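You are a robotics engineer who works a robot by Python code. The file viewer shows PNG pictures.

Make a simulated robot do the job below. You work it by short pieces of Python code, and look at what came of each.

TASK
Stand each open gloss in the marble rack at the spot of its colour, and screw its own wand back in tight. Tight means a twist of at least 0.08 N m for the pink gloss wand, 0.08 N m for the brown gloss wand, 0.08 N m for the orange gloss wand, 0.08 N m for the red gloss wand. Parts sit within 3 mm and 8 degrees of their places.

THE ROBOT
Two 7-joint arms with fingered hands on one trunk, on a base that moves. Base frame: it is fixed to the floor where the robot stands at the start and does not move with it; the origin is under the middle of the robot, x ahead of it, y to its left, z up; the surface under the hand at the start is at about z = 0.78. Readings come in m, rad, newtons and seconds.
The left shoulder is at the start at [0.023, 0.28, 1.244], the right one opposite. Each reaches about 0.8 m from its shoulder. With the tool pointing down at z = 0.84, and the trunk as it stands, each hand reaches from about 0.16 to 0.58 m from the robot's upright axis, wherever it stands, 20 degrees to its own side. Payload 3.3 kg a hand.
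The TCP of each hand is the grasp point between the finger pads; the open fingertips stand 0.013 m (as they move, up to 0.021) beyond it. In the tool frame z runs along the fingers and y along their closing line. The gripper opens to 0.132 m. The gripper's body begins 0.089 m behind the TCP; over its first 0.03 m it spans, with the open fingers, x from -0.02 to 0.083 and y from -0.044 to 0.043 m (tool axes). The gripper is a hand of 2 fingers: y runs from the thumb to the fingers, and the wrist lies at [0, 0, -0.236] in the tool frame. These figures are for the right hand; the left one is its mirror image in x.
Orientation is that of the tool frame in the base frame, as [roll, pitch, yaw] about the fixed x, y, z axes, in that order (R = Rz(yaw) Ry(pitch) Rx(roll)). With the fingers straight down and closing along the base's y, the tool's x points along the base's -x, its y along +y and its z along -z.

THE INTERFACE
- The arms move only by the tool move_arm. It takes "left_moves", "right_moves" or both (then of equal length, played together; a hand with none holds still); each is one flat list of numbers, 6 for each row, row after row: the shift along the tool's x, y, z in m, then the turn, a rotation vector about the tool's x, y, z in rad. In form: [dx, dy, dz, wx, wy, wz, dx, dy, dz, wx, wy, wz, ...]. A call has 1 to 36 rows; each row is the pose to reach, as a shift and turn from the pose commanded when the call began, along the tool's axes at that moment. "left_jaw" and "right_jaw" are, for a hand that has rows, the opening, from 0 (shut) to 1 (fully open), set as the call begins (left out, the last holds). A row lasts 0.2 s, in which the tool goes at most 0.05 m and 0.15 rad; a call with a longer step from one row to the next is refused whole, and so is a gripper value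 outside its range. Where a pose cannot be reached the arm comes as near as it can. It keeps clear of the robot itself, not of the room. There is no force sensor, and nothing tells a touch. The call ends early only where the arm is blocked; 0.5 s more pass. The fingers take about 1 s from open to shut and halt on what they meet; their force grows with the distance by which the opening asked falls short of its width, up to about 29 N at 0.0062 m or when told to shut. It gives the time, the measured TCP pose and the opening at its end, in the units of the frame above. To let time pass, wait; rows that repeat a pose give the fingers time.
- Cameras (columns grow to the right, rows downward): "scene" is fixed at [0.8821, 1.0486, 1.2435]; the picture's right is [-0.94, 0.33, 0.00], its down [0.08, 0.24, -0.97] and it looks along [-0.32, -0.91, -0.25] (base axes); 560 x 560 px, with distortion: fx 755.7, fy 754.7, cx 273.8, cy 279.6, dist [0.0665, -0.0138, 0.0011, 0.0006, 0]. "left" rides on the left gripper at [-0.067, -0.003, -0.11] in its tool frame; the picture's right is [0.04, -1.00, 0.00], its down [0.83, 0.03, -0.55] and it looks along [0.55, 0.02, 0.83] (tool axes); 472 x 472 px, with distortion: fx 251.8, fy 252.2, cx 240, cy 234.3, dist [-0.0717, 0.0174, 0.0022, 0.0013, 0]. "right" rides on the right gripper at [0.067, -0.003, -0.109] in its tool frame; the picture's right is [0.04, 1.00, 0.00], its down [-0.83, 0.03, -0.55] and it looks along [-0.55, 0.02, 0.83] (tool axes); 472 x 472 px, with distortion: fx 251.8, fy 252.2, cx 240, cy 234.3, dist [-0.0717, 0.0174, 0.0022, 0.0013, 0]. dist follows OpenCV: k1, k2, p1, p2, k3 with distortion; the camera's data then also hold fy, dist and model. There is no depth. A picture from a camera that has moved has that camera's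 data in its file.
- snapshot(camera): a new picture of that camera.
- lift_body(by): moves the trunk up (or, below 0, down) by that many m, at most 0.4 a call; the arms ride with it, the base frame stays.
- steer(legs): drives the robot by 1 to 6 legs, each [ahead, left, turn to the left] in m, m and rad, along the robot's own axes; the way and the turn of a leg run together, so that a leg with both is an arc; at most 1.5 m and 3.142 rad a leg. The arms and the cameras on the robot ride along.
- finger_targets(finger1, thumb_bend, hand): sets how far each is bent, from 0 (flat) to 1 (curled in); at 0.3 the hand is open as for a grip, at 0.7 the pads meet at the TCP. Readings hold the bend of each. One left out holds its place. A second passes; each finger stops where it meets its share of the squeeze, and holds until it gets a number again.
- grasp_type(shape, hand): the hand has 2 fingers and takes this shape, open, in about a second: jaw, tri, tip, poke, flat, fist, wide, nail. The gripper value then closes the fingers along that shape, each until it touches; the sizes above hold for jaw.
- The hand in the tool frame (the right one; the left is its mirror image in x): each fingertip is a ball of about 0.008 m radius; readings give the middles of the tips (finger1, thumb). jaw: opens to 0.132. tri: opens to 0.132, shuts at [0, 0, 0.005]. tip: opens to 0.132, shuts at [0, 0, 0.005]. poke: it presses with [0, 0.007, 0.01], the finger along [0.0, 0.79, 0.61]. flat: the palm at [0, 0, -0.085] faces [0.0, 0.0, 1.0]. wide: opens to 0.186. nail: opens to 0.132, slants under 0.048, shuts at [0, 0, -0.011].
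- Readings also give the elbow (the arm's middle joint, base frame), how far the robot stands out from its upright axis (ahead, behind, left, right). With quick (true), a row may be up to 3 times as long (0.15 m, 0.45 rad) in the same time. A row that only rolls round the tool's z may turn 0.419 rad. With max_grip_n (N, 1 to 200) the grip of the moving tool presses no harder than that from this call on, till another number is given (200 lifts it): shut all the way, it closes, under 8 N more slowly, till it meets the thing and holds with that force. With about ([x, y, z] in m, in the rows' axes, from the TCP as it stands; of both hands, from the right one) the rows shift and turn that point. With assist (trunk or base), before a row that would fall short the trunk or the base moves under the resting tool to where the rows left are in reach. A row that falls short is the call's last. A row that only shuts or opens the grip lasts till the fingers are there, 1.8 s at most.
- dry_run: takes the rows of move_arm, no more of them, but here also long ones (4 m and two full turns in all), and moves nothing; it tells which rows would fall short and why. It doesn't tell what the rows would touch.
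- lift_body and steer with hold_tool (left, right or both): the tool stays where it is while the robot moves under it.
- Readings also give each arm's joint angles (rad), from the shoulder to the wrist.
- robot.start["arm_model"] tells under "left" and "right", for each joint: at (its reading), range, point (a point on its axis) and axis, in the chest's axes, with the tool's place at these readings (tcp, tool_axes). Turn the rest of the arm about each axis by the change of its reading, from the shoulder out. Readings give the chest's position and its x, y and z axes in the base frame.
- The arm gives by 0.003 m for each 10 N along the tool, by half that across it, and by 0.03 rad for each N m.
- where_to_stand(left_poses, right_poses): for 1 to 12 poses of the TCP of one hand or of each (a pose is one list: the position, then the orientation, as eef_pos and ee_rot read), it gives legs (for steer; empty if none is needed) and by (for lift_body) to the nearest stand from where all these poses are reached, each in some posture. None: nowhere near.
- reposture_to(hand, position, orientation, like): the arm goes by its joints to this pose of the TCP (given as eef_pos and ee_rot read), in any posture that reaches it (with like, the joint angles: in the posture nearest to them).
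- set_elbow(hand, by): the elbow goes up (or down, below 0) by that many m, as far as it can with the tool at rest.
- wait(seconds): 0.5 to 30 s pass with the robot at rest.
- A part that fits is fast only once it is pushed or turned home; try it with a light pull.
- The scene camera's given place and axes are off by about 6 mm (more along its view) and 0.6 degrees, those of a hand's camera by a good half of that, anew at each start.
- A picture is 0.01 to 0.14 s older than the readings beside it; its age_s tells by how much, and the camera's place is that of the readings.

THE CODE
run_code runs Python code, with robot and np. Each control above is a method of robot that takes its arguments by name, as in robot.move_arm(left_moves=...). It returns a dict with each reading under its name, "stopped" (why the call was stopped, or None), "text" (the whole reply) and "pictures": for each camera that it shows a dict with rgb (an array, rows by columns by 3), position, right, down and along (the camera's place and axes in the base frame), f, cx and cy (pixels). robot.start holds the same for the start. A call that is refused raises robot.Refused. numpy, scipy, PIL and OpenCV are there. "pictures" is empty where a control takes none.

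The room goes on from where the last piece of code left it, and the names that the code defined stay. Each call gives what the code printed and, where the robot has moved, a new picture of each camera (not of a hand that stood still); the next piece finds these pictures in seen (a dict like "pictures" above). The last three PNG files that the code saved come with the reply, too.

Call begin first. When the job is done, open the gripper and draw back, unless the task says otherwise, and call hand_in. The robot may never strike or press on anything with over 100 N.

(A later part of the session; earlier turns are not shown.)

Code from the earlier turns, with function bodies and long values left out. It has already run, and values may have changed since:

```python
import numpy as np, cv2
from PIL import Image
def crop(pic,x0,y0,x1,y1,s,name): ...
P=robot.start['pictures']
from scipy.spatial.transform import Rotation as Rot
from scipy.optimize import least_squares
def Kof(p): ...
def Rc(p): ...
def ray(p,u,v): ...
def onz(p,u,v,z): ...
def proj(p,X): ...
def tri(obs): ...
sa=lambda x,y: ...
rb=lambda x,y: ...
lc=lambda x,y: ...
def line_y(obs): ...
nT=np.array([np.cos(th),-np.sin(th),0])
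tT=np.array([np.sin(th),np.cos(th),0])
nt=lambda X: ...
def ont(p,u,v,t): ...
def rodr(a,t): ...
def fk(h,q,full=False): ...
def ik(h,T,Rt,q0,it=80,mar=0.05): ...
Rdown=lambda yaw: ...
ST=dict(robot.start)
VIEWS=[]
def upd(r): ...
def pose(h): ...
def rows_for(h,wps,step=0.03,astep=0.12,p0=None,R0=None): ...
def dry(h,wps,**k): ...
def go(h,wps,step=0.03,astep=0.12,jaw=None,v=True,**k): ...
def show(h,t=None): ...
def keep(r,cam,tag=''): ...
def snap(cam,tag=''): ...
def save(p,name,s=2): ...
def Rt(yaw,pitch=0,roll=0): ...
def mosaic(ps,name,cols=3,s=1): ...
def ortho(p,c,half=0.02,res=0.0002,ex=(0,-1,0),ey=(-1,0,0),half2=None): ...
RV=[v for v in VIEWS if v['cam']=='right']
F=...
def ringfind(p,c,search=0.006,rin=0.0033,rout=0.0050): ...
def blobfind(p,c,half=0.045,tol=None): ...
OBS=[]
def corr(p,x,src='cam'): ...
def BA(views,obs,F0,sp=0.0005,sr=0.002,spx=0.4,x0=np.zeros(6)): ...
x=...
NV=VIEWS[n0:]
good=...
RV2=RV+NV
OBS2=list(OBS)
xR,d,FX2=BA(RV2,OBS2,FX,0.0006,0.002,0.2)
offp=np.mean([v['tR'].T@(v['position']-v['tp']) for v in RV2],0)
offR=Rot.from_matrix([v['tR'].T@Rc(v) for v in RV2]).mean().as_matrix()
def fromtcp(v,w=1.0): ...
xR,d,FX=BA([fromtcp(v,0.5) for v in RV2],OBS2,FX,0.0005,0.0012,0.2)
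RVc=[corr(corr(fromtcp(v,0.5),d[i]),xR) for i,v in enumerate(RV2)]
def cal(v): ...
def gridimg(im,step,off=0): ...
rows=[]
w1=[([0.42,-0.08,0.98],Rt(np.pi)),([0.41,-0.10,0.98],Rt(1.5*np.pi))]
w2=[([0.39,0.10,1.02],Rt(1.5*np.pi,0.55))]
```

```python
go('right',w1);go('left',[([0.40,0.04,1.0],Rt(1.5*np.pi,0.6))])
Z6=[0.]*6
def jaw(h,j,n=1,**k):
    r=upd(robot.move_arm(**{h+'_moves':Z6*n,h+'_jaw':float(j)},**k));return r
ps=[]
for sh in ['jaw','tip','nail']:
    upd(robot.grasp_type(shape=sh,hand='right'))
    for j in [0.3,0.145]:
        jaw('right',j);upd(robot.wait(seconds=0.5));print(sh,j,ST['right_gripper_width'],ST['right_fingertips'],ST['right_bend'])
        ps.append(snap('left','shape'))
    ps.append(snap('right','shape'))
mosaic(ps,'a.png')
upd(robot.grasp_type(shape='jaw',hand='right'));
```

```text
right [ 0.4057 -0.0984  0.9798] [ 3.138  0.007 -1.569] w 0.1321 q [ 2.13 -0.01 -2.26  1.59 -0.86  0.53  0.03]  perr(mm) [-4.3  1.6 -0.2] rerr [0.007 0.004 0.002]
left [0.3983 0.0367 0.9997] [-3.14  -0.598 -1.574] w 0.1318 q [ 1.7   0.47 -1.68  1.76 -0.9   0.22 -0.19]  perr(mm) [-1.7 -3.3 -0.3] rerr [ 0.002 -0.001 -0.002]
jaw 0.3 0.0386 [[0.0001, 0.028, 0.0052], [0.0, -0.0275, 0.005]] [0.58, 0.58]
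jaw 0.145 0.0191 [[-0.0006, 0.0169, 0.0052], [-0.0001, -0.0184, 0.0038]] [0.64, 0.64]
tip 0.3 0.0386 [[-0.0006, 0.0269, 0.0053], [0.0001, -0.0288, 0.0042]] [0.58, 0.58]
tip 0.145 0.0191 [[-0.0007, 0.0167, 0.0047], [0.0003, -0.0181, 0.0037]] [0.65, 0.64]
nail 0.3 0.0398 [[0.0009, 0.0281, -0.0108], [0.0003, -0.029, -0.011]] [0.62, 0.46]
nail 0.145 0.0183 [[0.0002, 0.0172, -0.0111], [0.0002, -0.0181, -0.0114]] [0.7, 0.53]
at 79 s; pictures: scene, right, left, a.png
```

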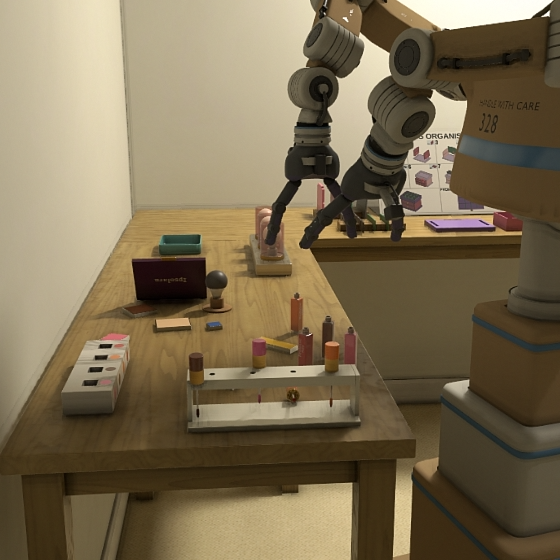

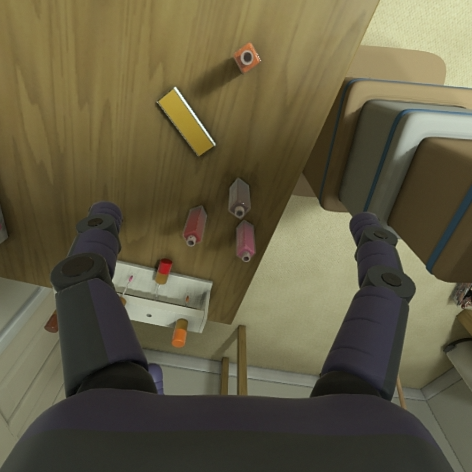

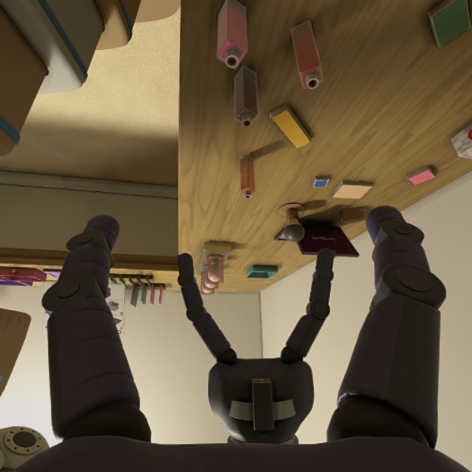

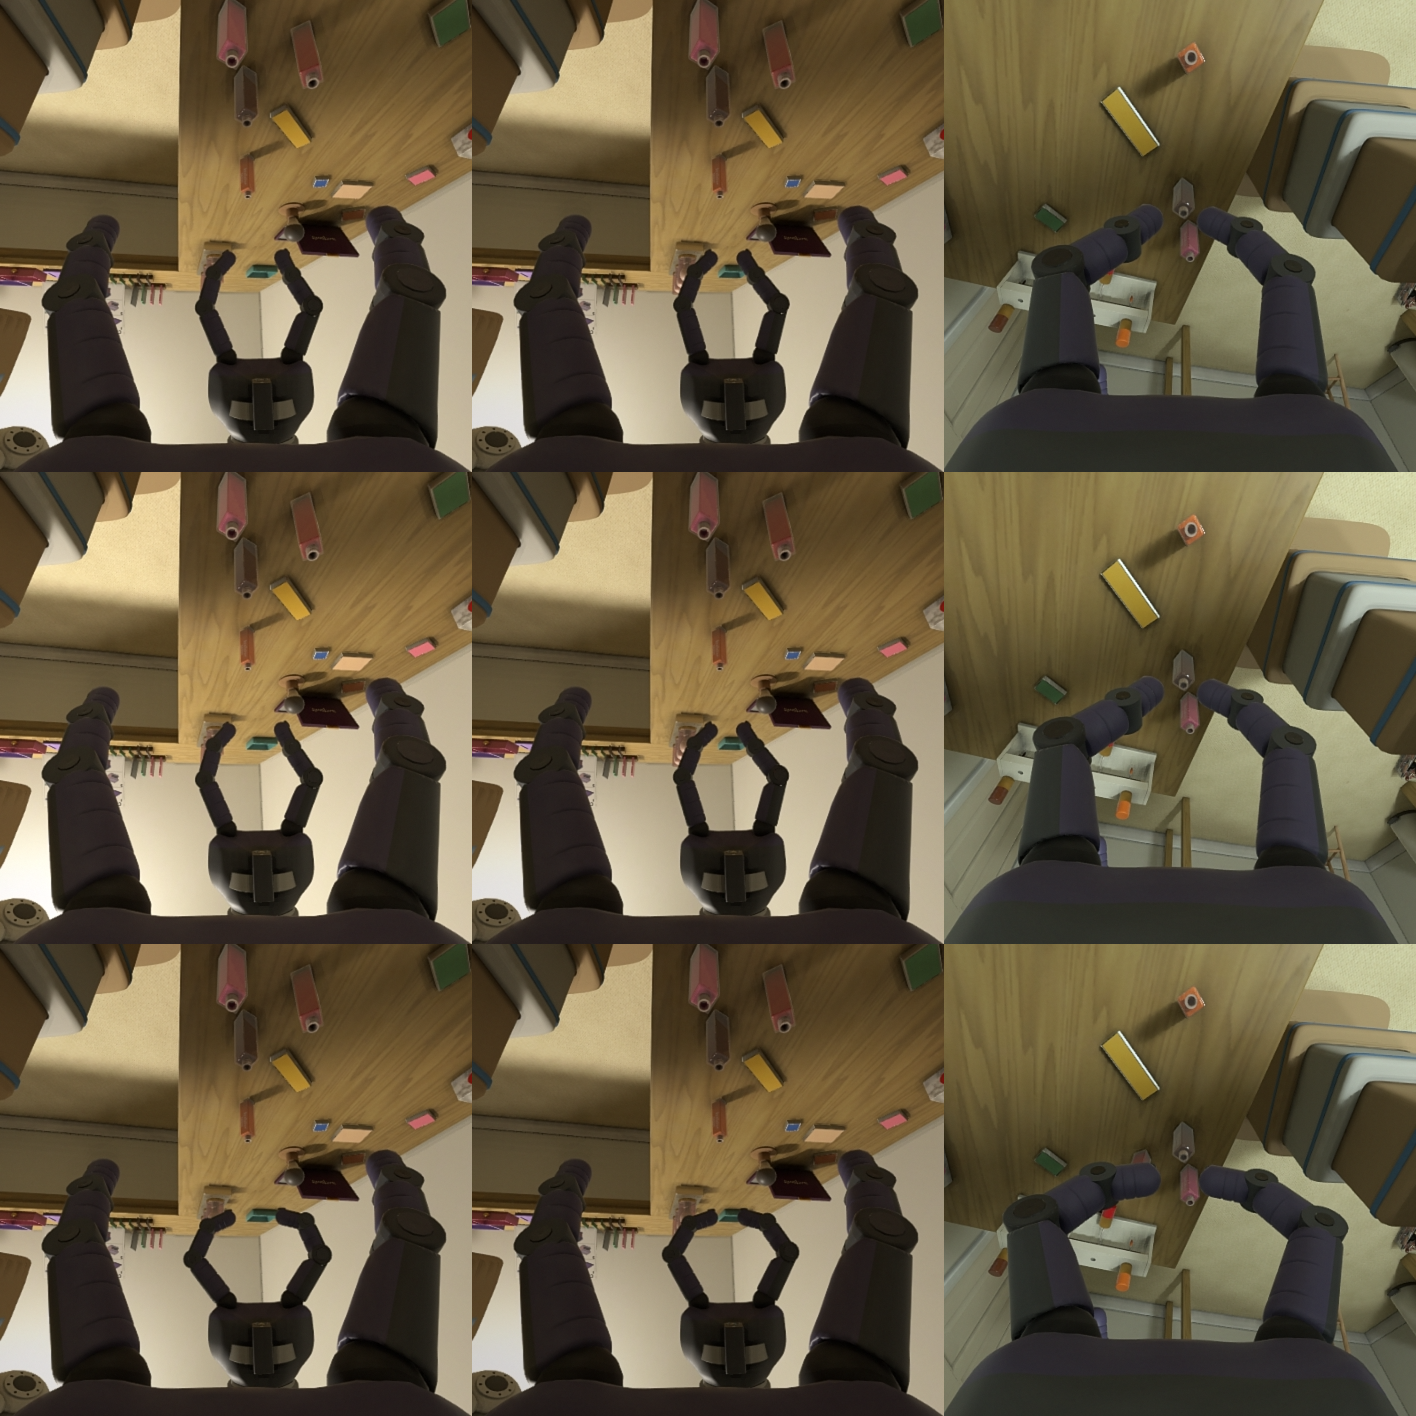

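```python
go('right',[([0.36,-0.36,1.03],Rt(np.pi+0.3))])
poses=[([0.42,0.03,0.95],Rt(1.5*np.pi-0.3,0.2)),([0.45,0.08,0.96],Rt(1.5*np.pi+0.6,0.0)),([0.47,0.12,0.97],Rt(2*np.pi,0.0)),([0.52,0.12,0.97],Rt(2*np.pi-0.3,0.45)),([0.50,0.10,0.96],Rt(1.5*np.pi,0.3)),([0.44,0.06,0.96],Rt(np.pi+0.6,-0.3)),([0.40,0.05,0.95],Rt(np.pi,0.0)),([0.45,0.02,0.96],Rt(np.pi+0.3,-0.6))]
n0=len(VIEWS)
for i,w in enumerate(poses):
    t=dry('left',[w]).split('\n')[0]
    if 'every row' not in t: print(i,t[:150]);continue
    r=go('left',[w]); upd(robot.wait(seconds=1)); p=snap('left','lcal%d'%i)
LV=VIEWS[n0:]
mosaic(LV,'a.png')
rows=[np.hstack([ortho(v,FX[k],0.016 if k in 'obpr' else 0.045,0.0002 if k in 'obpr' else 0.045/80)[0] for v in LV]) for k in F]
Image.fromarray(np.vstack(rows)).save('b.png')
```

```text
right [ 0.3604 -0.3623  1.0311] [ 3.132  0.004 -2.843] w 0.1319 q [ 2.36  0.83 -2.31  1.96 -1.27  0.41  0.7 ]  perr(mm) [ 0.4 -2.3  1.1] rerr [ 0.01  -0.001 -0.001]
left [0.4187 0.0278 0.9508] [ 3.142 -0.2   -1.865] w 0.1318 q [ 1.8  -0.   -1.93  1.28 -1.1   0.41 -0.51]  perr(mm) [-1.3 -2.2  0.8] rerr [-0.    -0.     0.006]
left [0.4523 0.0806 0.9628] [ 3.139  0.002 -0.968] w 0.1318 q [ 1.84 -0.08 -1.99  1.1  -1.29  0.42  0.22]  perr(mm) [2.3 0.6 2.8] rerr [0.    0.003 0.003]
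left [0.4695 0.1208 0.9695] [ 3.141 -0.001 -0.002] w 0.1318 q [ 1.88 -0.   -2.07  1.12 -1.24  0.48  1.12]  perr(mm) [-0.5  0.8 -0.5] rerr [-0.001 -0.001 -0.002]
left [0.5204 0.1203 0.9692] [-3.141 -0.455 -0.294] w 0.1318 q [ 1.88  0.25 -2.04  1.59 -0.94 -0.12  1.05]  perr(mm) [ 0.4  0.3 -0.8] rerr [-0.001 -0.005  0.006]
left [0.4999 0.1012 0.9595] [ 3.141 -0.299 -1.581] w 0.1318 q [ 1.88  0.12 -2.24  1.14 -0.76  0.65 -0.35]  perr(mm) [-0.1  1.2 -0.5] rerr [ 0.001  0.001 -0.01 ]
left [0.4402 0.0608 0.9603] [ 3.142  0.298 -2.534] w 0.1318 q [ 1.97 -0.26 -2.14  1.37 -1.16  0.26 -0.94]  perr(mm) [0.2 0.8 0.3] rerr [-0.001  0.001  0.007]
left [0.3989 0.0505 0.9518] [3.141 0.    3.136] w 0.1318 q [ 1.98 -0.13 -2.16  1.45 -0.96  0.46 -1.54]  perr(mm) [-1.1  0.5  1.8] rerr [ 0.001 -0.    -0.006]
7 left hand would fall short: row 2 (row 2: the arm would meet the robot's body; short by 0.01 m and 0.105 rad; another posture of the arm reaches the l
at 104 s; pictures: scene, right, left, a.png, b.png
```

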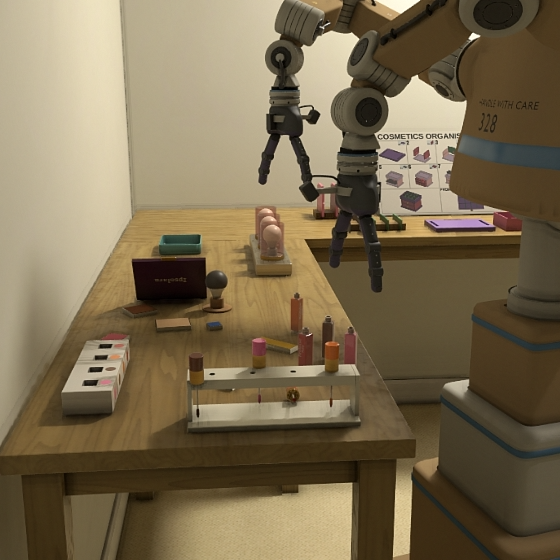

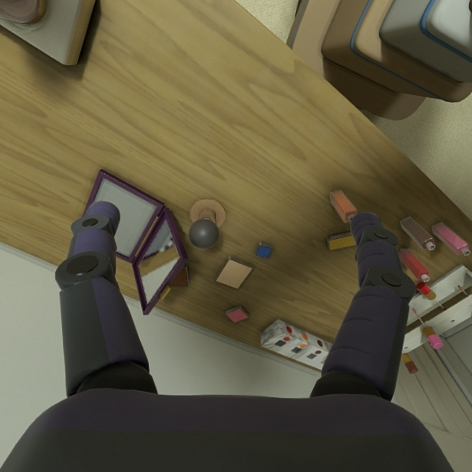

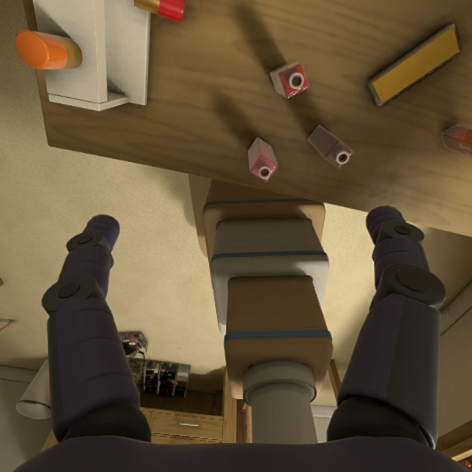

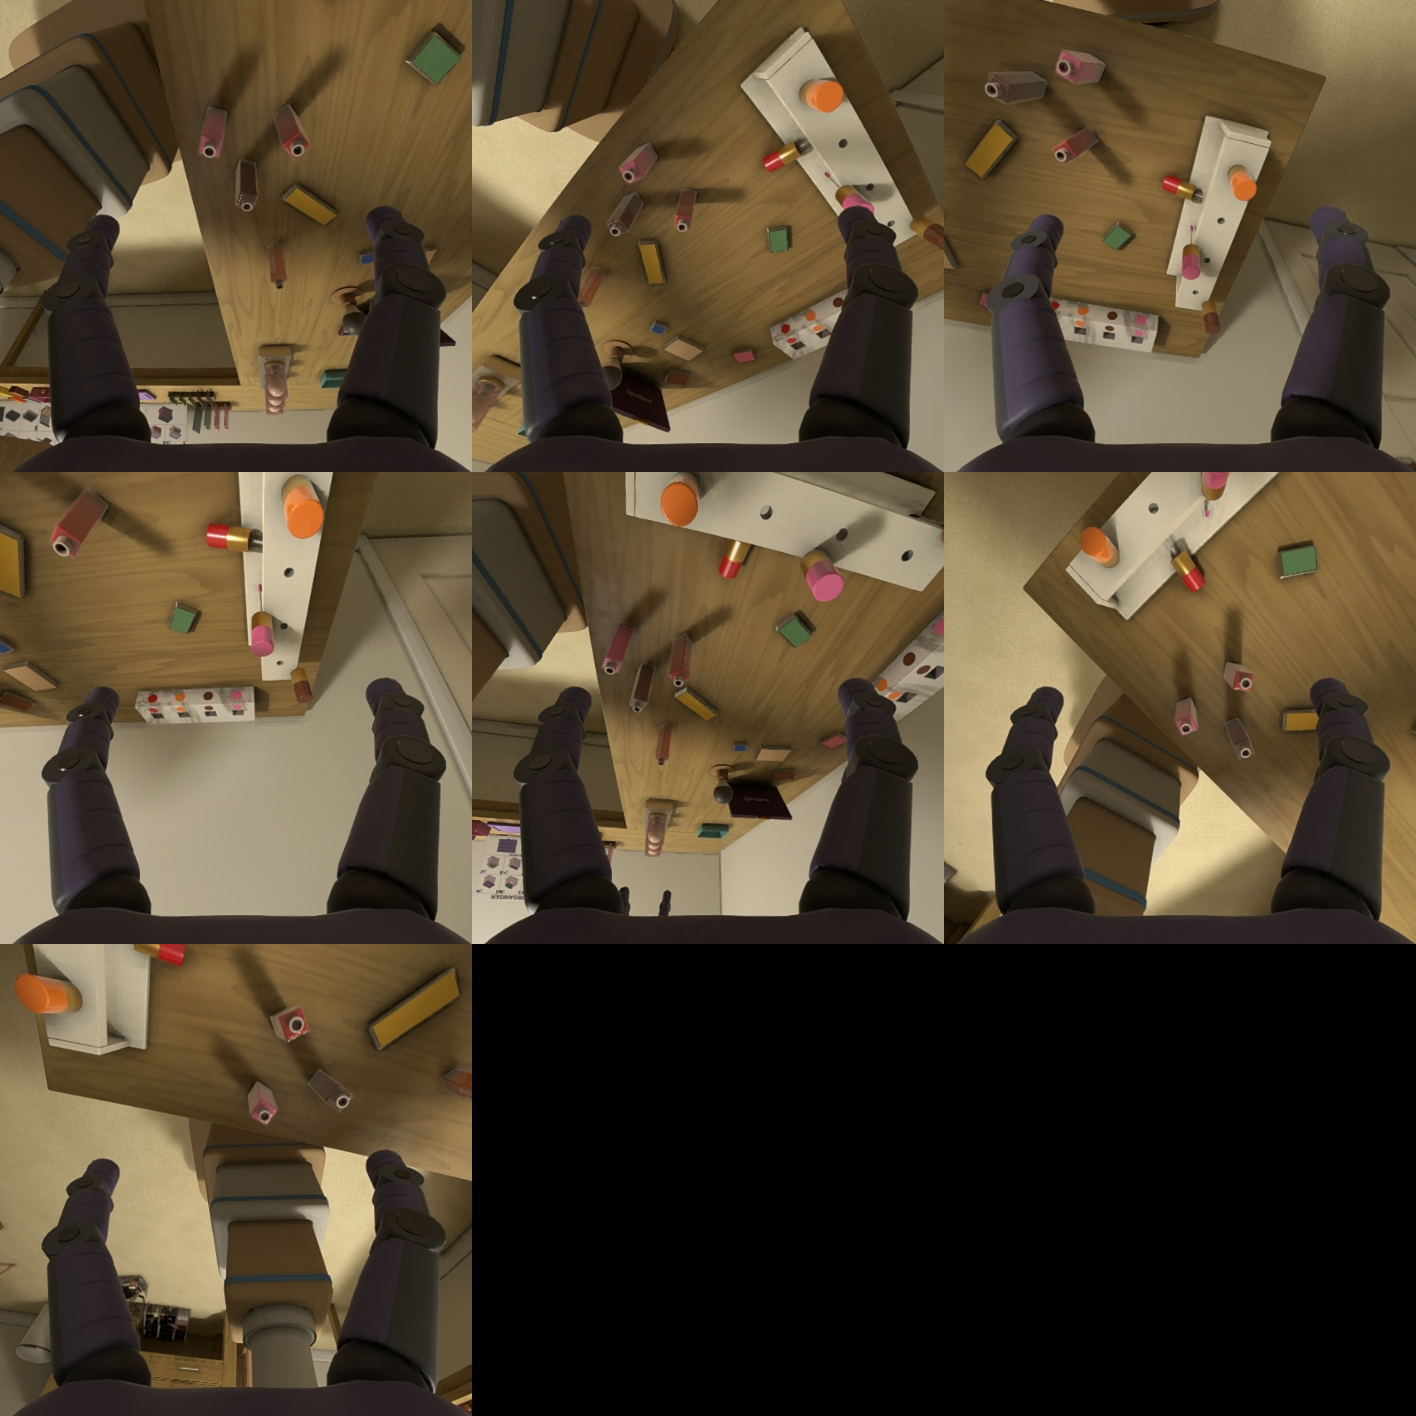

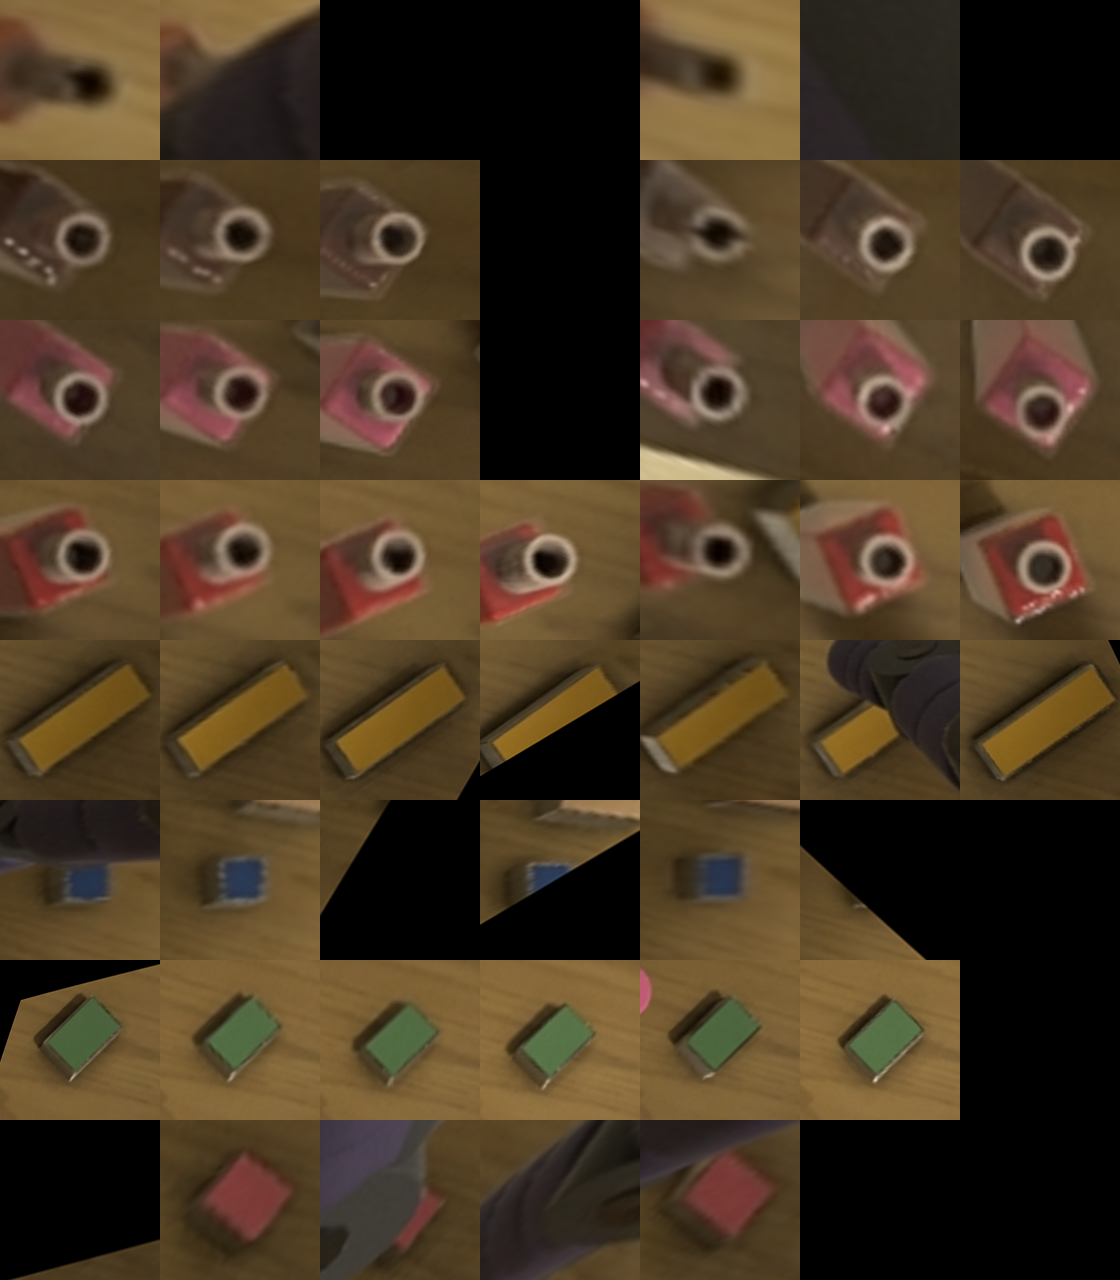

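```python
good={'b':[0,1,2,4,5,6],'p':[0,1,2,4,5,6],'r':[0,1,2,3,4,5,6],'Y':[0,1,2,4,6],'B':[1,4],'G':[0,1,2,3,4,5],'K':[1]}
OBSL=[]
for k in good:
    s=''
    for i in good[k]:
        v=LV[i]
        uv,q,X=ringfind(v,FX[k]) if k in 'obpr' else blobfind(v,FX[k])
        s+=' %.2f'%q
        if uv is not None: OBSL.append((i,k,uv))
    print(k,s)
OFF={'right':(offp,offR),'left':(np.mean([v['tR'].T@(v['position']-v['tp']) for v in LV],0),Rot.from_matrix([v['tR'].T@Rc(v) for v in LV]).mean().as_matrix())}
print(OFF['left'][0])
def fromtcp(v,w=0.5):
    op,oR=OFF[v['cam']]
    q=dict(v);p1=v['tp']+v['tR']@op;R1=v['tR']@oR
    q['position']=w*p1+(1-w)*v['position'];R=Rc(v)@Rot.from_rotvec(w*Rot.from_matrix(Rc(v).T@R1).as_rotvec()).as_matrix();q['right'],q['down'],q['along']=R.T;return q
def BAfix(views,obs,FXk,sp=0.0005,sr=0.0012,spx=0.25):
    nv=len(views)
    def res(z):
        r=[]
        for i,v in enumerate(views):
            v=corr(corr(v,z[6+6*i:12+6*i]),z[:6]);o=[(FXk[k],uv) for j,k,uv in obs if j==i]
            if o: r.append(((np.atleast_2d(proj(v,[a for a,_ in o]))-np.array([b for _,b in o]))/spx).ravel())
        d=z[6:].reshape(-1,6)
        return np.r_[np.concatenate(r),(d[:,:3]/sp).ravel(),(d[:,3:]/sr).ravel(),z[:3]/0.01,z[3:6]/0.01]
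    s=least_squares(res,np.zeros(6+6*nv),loss='soft_l1',x_scale=0.001)
    print('rms',np.sqrt(np.mean((s.fun[:2*len(obs)]*spx)**2)),s.x[:6]);return s.x[:6],s.x[6:].reshape(-1,6)
xL,dL=BAfix([fromtcp(v) for v in LV],OBSL,FX);print(dL*1e3)
XC={'right':xR,'left':xL}
def cal(v): return corr(fromtcp(v,0.5),XC[v['cam']])
LVc=[corr(corr(fromtcp(v),dL[i]),xL) for i,v in enumerate(LV)]
def cr(p,x0,y0,w,h,s): return cv2.resize(np.asarray(p['rgb']).astype(np.uint8)[y0:y0+h,x0:x0+w],None,fx=s,fy=s,interpolation=cv2.INTER_CUBIC)
Image.fromarray(np.hstack([cr(LV[2],200,100,140,250,5),cr(LV[3],195,0,140,250,5)])).save('a.png')
Image.fromarray(np.vstack([cr(LV[4],150,0,320,140,4),cr(NV[3],40,170,320,140,4)])).save('b.png')
Image.fromarray(cr(P['scene'],175,325,200,115,7)).save('c.png')
```

```text
b  0.97 0.97 0.96 0.88 0.97 0.96
p  0.97 0.97 0.96 0.97 0.96 0.96
r  0.97 0.97 0.96 0.95 0.95 0.97 0.96
Y  1374.66 1296.99 1383.03 1255.50 1490.22
B  483.57 471.33
G  860.58 876.69 850.59 844.92 857.97 884.07
K  1443.60
[-0.0671 -0.0031 -0.1097]
rms 0.32169201947164583 [ 0.0002 -0.0019  0.0009 -0.0033 -0.0029 -0.0094]
[[ 0.243   0.4972  0.1368  0.1583  0.1021 -0.3928]
 [-0.4202 -0.6284 -0.2623  1.1253  0.1572 -0.1218]
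 [-0.2749 -0.3486 -0.4349  0.5229  0.3518  0.3818]
 [-0.24    0.4017 -0.3095 -0.1855 -0.0192 -0.3837]
 [-0.2432  0.4681  0.1376 -0.5276 -0.2185 -0.1612]
 [ 0.3935  0.1045  0.2256 -0.454   0.2233  0.1956]
 [ 1.389  -0.8927  0.5053 -0.4373 -0.7253  0.382 ]]
at 104 s; pictures: a.png, b.png, c.png
```

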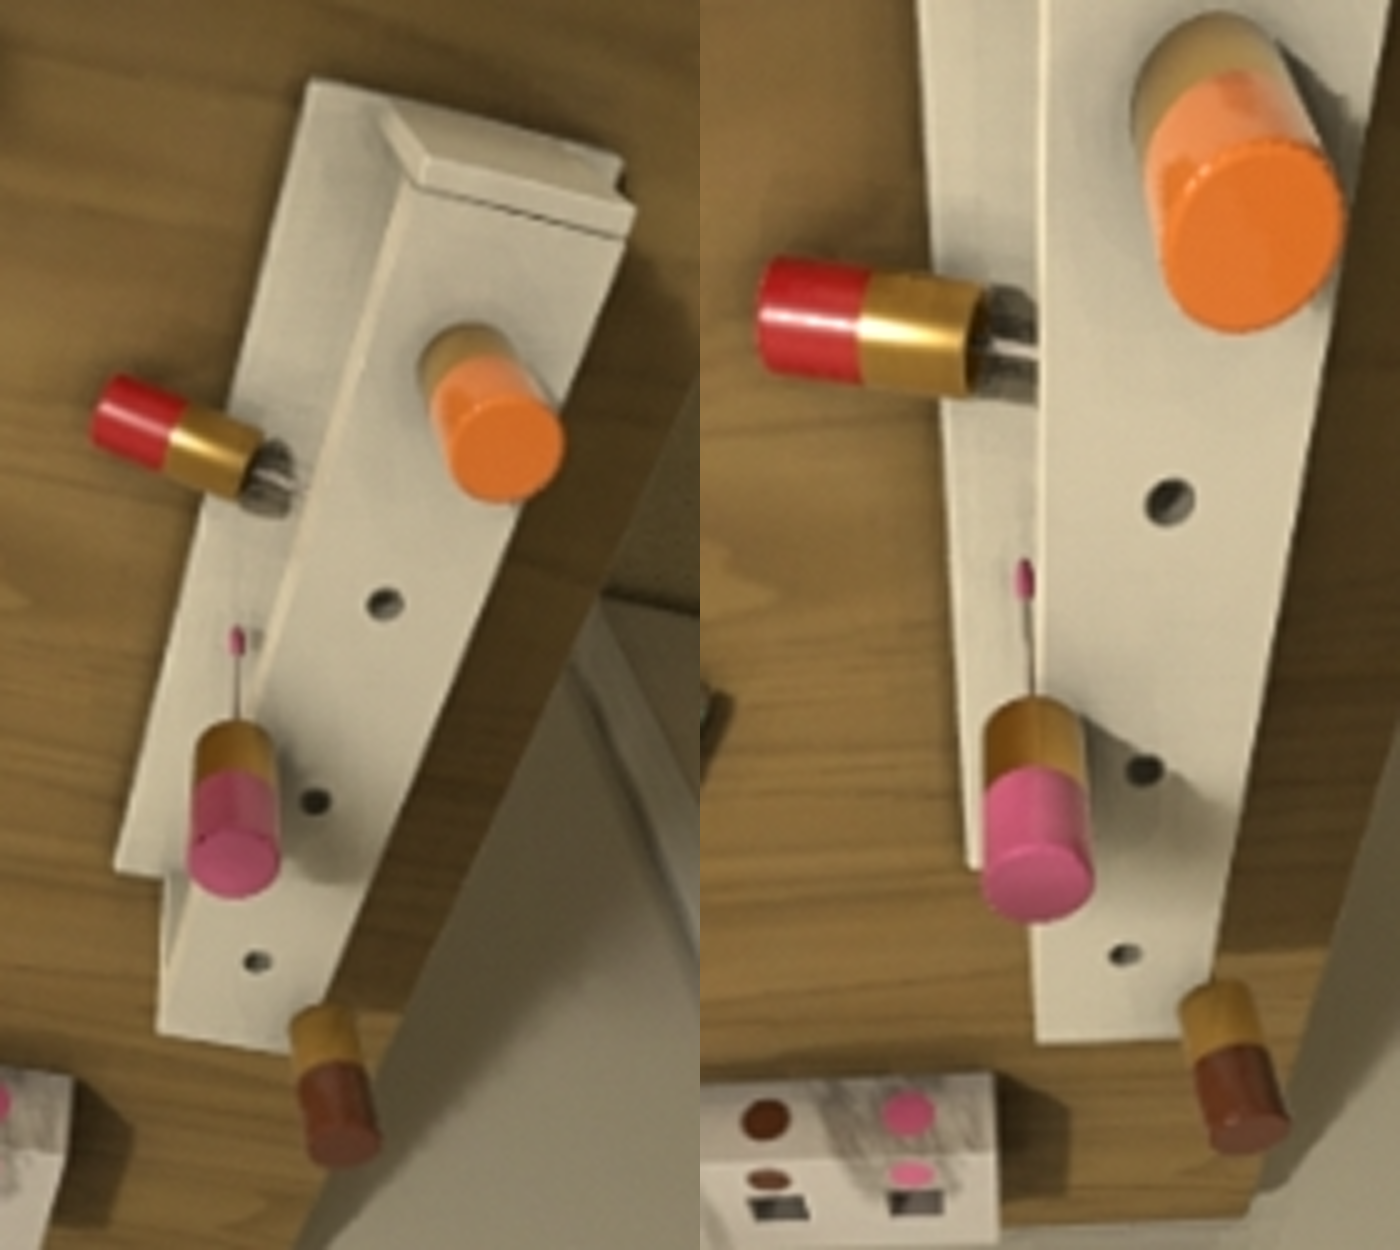

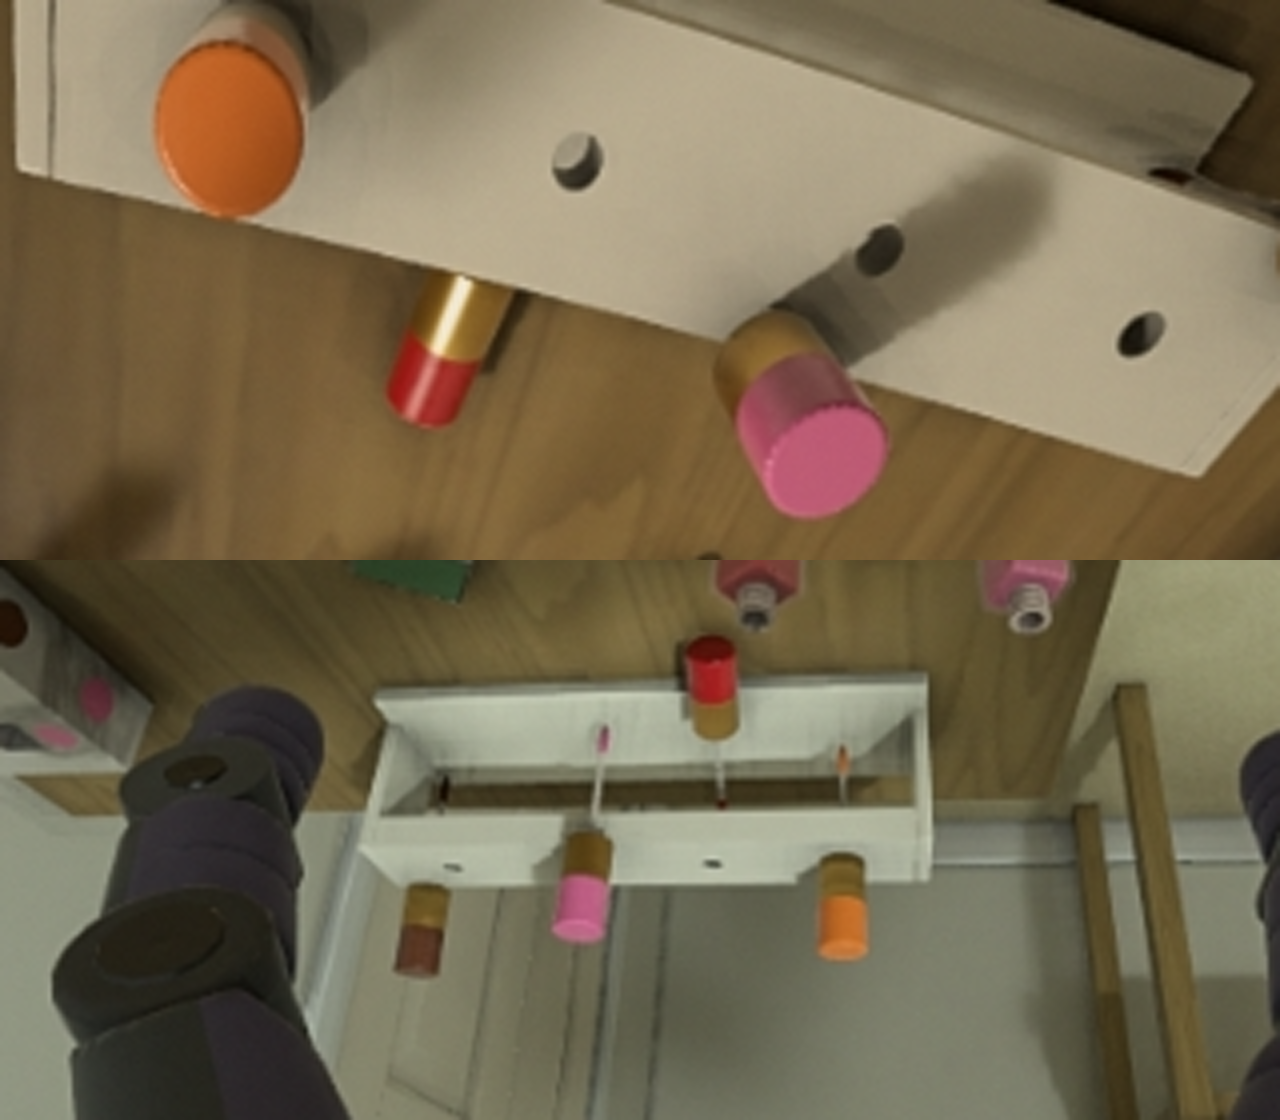

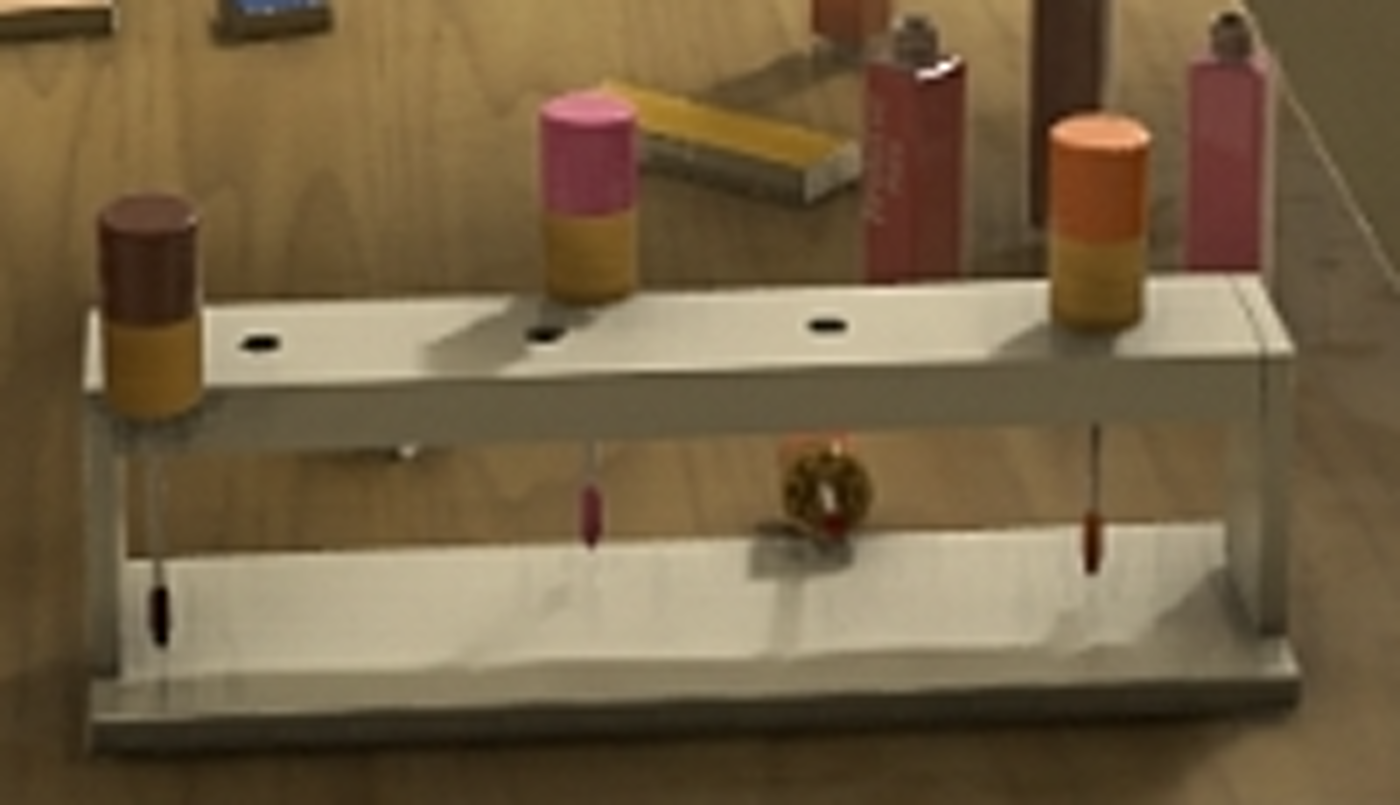

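```python
s1=snap('scene')
Image.fromarray(np.vstack([cr(P['scene'],175,330,200,100,6),cr(s1,175,330,200,100,6)])).save('a.png')
def shift(a,b,box):
    x0,y0,w,h=box;A=cv2.cvtColor(np.asarray(a['rgb']).astype(np.uint8),cv2.COLOR_RGB2GRAY).astype(np.float32);B=cv2.cvtColor(np.asarray(b['rgb']).astype(np.uint8),cv2.COLOR_RGB2GRAY).astype(np.float32)
    W=np.array([[1,0,x0],[0,1,y0]],np.float32);cc,W=cv2.findTransformECC(A[y0:y0+h,x0:x0+w],B,W,cv2.MOTION_TRANSLATION,(3,100,1e-6),None,1);return W[:,2]-[x0,y0],cc
for n,b in [('brown',(186,350,22,18)),('brown tip',(193,405,10,16)),('pink',(249,335,21,18)),('orange',(322,338,20,18)),('red',(284,387,18,16))]: print(n,shift(P['scene'],s1,b))
l2=lambda x,y:(LVc[2],200+x/5-.4,100+y/5-.4)
l3=lambda x,y:(LVc[3],195+(x-700)/5-.4,y/5-.4)
l4=lambda x,y:(LVc[4],150+x/4-.375,y/4-.375)
n3=lambda x,y:(RVc[9+3],40+x/4-.375,170+(y-560)/4-.375)
W0={}
for n,o in [('otop',[l2(505,450),l3(1253,236),l4(230,130),n3(843,945)]),('ptop',[l2(234,862),l3(1039,882),l4(826,460),n3(579,929)]),('btop',[l2(342,1143),l3(1249,1128),n3(417,965)]),
 ('h2',[l2(385,604),l3(1169,501),l4(577,161),n3(712,863)]),('h3',[l2(316,802),l3(1144,771),l4(881,250)]),('h4',[l2(257,962),l3(1125,954),l4(1141,333),n3(452,867)]),('papp',[l2(237,641),l3(1024,580),n3(603,740)])]:
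    X,e=tri(o);W0[n]=X;print(n,X,nt(X),e)
```

```text
brown (array([ 0.1879, -0.0051]), 0.8866250277857238)
brown tip (array([ 0.0045, -0.0156]), 0.9884106823323995)
pink (array([0.4247, 0.2758]), 0.8676226996566785)
orange (array([-0.0962, -0.0541]), 0.9413444954775554)
red (array([-0.0225, -0.019 ]), 0.9929836446291338)
otop [0.4863 0.1684 0.884 ] [0.4231 0.2929 0.884 ] [0.0004, 0.0003, 0.0004, 0.0005]
ptop [0.5753 0.1217 0.8852] [0.5214 0.2719 0.8852] [0.0002, 0.0002, 0.0006, 0.0004]
btop [0.6706 0.1467 0.8828] [0.6065 0.3216 0.8828] [0.0007, 0.0005, 0.0011]
h2 [0.5374 0.1548 0.848 ] [0.476  0.2936 0.848 ] [0.0002, 0.0001, 0.0002, 0.0001]
h3 [0.5912 0.1408 0.8476] [0.5316 0.2946 0.8476] [0.0004, 0.0001, 0.0003]
h4 [0.6439 0.1266 0.848 ] [0.5861 0.2951 0.848 ] [0.0003, 0.0001, 0.0003, 0.0002]
papp [0.5757 0.1233 0.8006] [0.5213 0.2736 0.8006] [0.0004, 0.0002, 0.0005]
at 104 s; pictures: a.png
```

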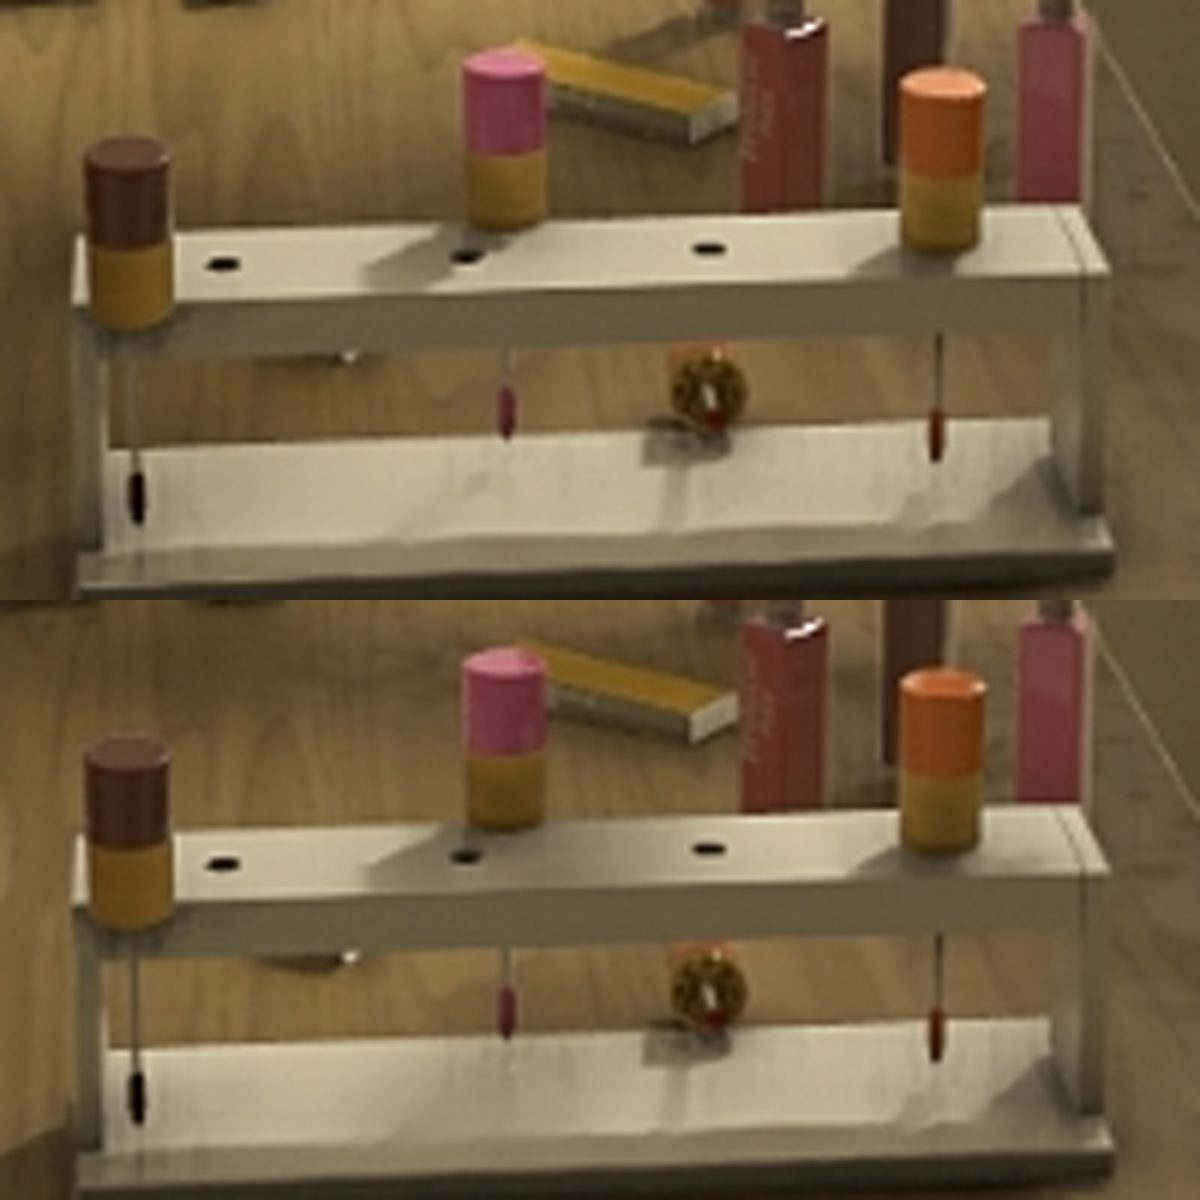

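```python
v=RVc[8]
print('leg feet',nt(onz(v,52,135,0.0)),nt(onz(v,328,64,0.0)),nt(onz(v,378,62,0)))
e=[onz(v,0,151,.78),onz(v,200,102,.78),onz(v,470,46,.78),onz(LVc[2],381,76,.78),onz(LVc[2],256,356,.78)]
print([nt(a) for a in e])
a=np.array(e[:4]);c=np.polyfit(a[:,1],a[:,0],1);print(c,np.degrees(np.arctan(c[0])))
rows=[np.hstack([gridimg(ortho(v,[0.77,-0.055,0.815],0.12,0.0004,half2=0.06)[0],25) for v in vs]) for vs in [(RVc[0],RVc[1]),(RVc[5],RVc[11]),(LVc[2],LVc[3])]]
Image.fromarray(np.vstack(rows)).save('a.png')
```

```text
leg feet [ 0.3699 -0.8109  0.    ] [0.3451 0.3029 0.    ] [0.3676 0.4801 0.    ]
[array([ 0.3261, -0.2807,  0.78  ]), array([ 0.3274, -0.0486,  0.78  ]), array([0.3241, 0.2007, 0.78  ]), array([0.3212, 0.3651, 0.78  ]), array([0.8407, 0.3757, 0.78  ])]
[0.2706 0.3369] 15.14207778197418
at 104 s; pictures: a.png
```

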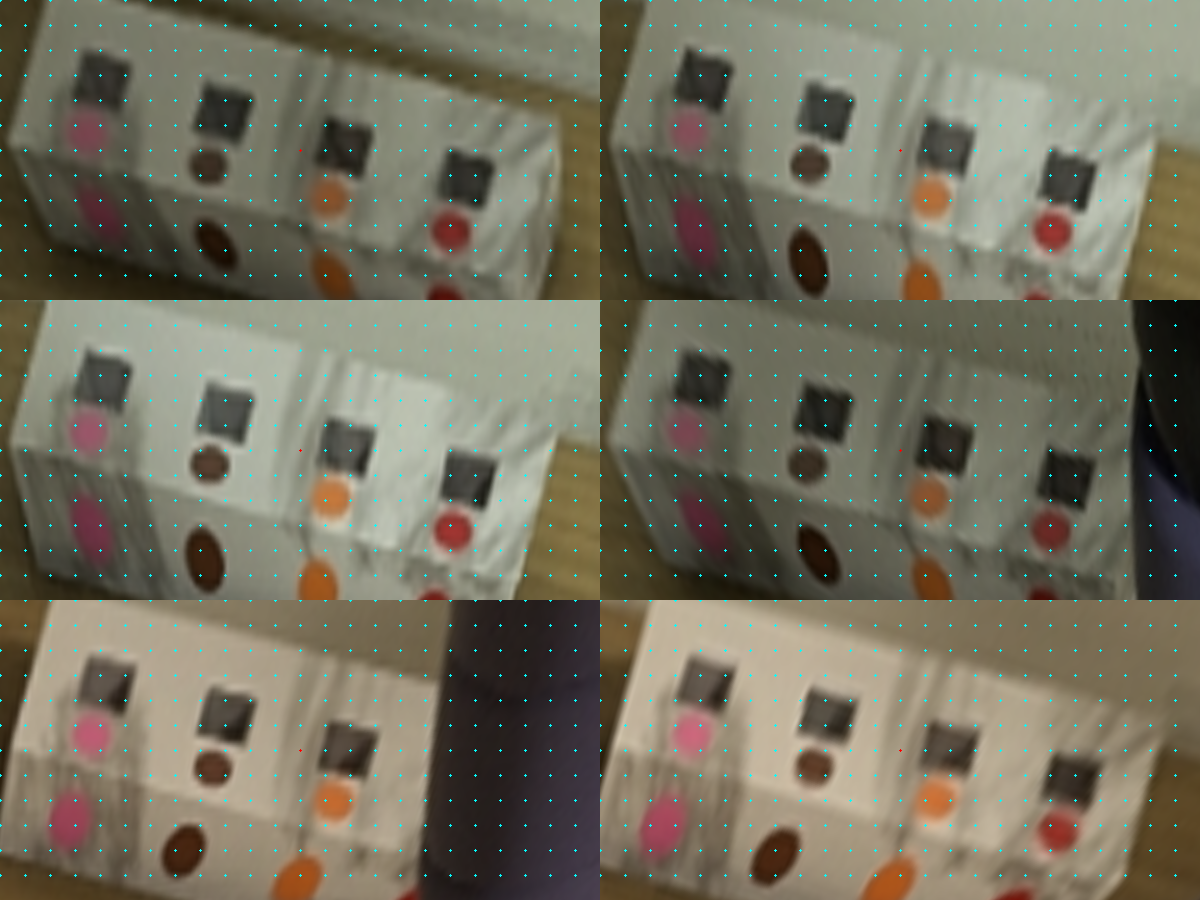

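```python
go('left',[([0.36,0.2,1.10],Rt(np.pi))])
go('right',[([0.38,-0.30,1.05],Rt(np.pi+0.0))])
HEAD=np.radians(90-15.15)
def base(): return np.array(ST['robot x, y, heading'])
def leg_to(n,t,head=HEAD):
    b=base();X=n*nT+t*tT;d=X[:2]-b[:2];c,s=np.cos(b[2]),np.sin(b[2])
    return [float(c*d[0]+s*d[1]),float(-s*d[0]+c*d[1]),float(head-b[2])]
l=leg_to(0.0,-0.12,base()[2]);print(l)
r=upd(robot.steer(legs=[l,[0,0,float(HEAD-base()[2])]]));print(r['text'])
print(nt(np.r_[base()[:2],0]))
```

```text
left [0.3606 0.1989 1.0975] [-3.14   0.     3.138] w 0.1318 q [ 2.43  0.39 -2.12  1.92 -1.12  0.65 -1.68]  perr(mm) [ 0.6 -1.1 -2.5] rerr [-0.002  0.    -0.004]
right [ 0.3797 -0.2985  1.0511] [-3.132  0.     3.137] w 0.1319 q [ 2.3   0.63 -2.19  1.9  -1.25  0.47  1.17]  perr(mm) [-0.3  1.5  1.1] rerr [-0.01   0.    -0.005]
[-0.03728753937713, -0.1171422790536911, 0.0]
time_s: 111.6
left_eef_pos: [-0.1391, 0.2837, 1.0969]
left_ee_rot: [-3.139, -0.001, -1.838]
left_gripper_width: 0.1318
left_shape: jaw
left_bend: [0.3, 0.3]
left_fingertips: [[-0.0005, 0.0737, 0.0057], [-0.0002, -0.0746, 0.0054]]
left_joint angles: [2.429, 0.386, -2.122, 1.925, -1.121, 0.656, -1.672]
left_elbow: [-0.3372, 0.19, 1.4438]
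right_eef_pos: [0.3485, 0.1722, 1.0498]
right_ee_rot: [-3.132, 0.001, -1.838]
right_gripper_width: 0.1319
right_shape: jaw
right_bend: [0.3, 0.3]
right_fingertips: [[0.0004, 0.074, 0.0048], [-0.0004, -0.0752, 0.0052]]
right_joint angles: [2.3, 0.634, -2.189, 1.902, -1.25, 0.471, 1.169]
right_elbow: [0.4379, -0.0147, 1.3971]
trunk travel left (down, up): [-0.525, 0.236]
robot x, y, heading: [-0.0363, -0.1194, 1.306]
stands out: [0.451, 0.301, 0.434, 0.507]
chest position: [-0.0366, -0.1103, 1.2434]
chest axes: [[0.2611, 0.9651, -0.0182], [-0.9653, 0.2612, 0.0003], [0.005, 0.0175, 0.9998]]
[-0.0029 -0.1248  0.    ]
at 112 s; pictures: scene, right, left
```

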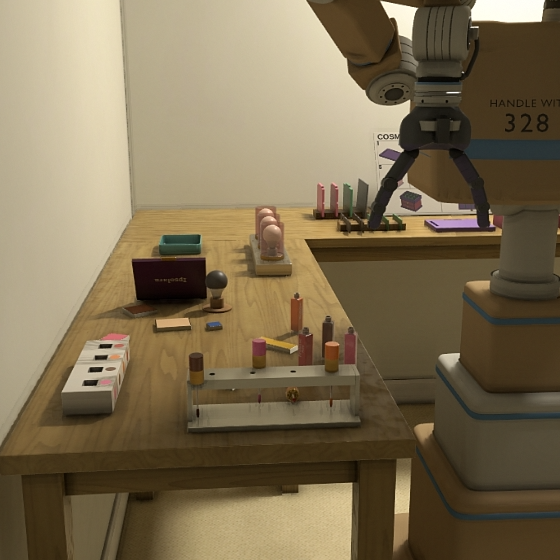

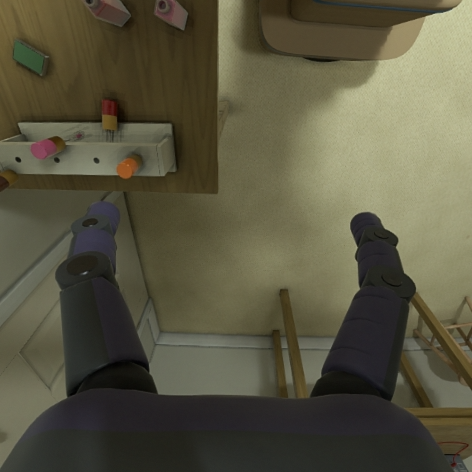

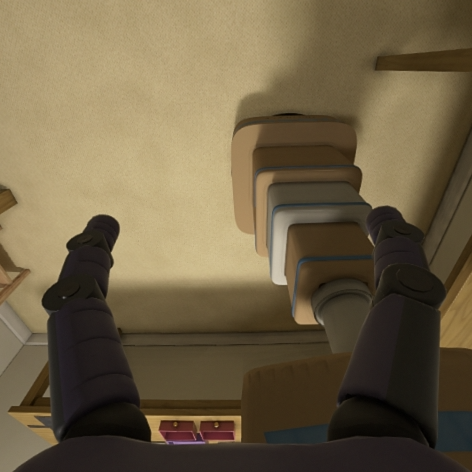

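```python
r=upd(robot.steer(legs=[leg_to(0.15,-0.12)]));print(nt(np.r_[base()[:2],0]),base())
upd(robot.wait(seconds=1))
p=cal(snap('right','drv'));pl=cal(snap('left','drv'));s=snap('scene')
Image.fromarray(np.hstack([gridimg(ortho(p,c,0.025,0.0002)[0],25) for c in [FX['r'],FX['G'],W0['h2'],W0['h4'],W0['otop']]])).save('a.png')
crop(s,300,200,560,560,3,'b.png')
```

```text
[ 0.1442 -0.1169  0.    ] [ 0.1074 -0.1514  1.31  ]
at 114 s; pictures: scene, right, left, a.png, b.png
```

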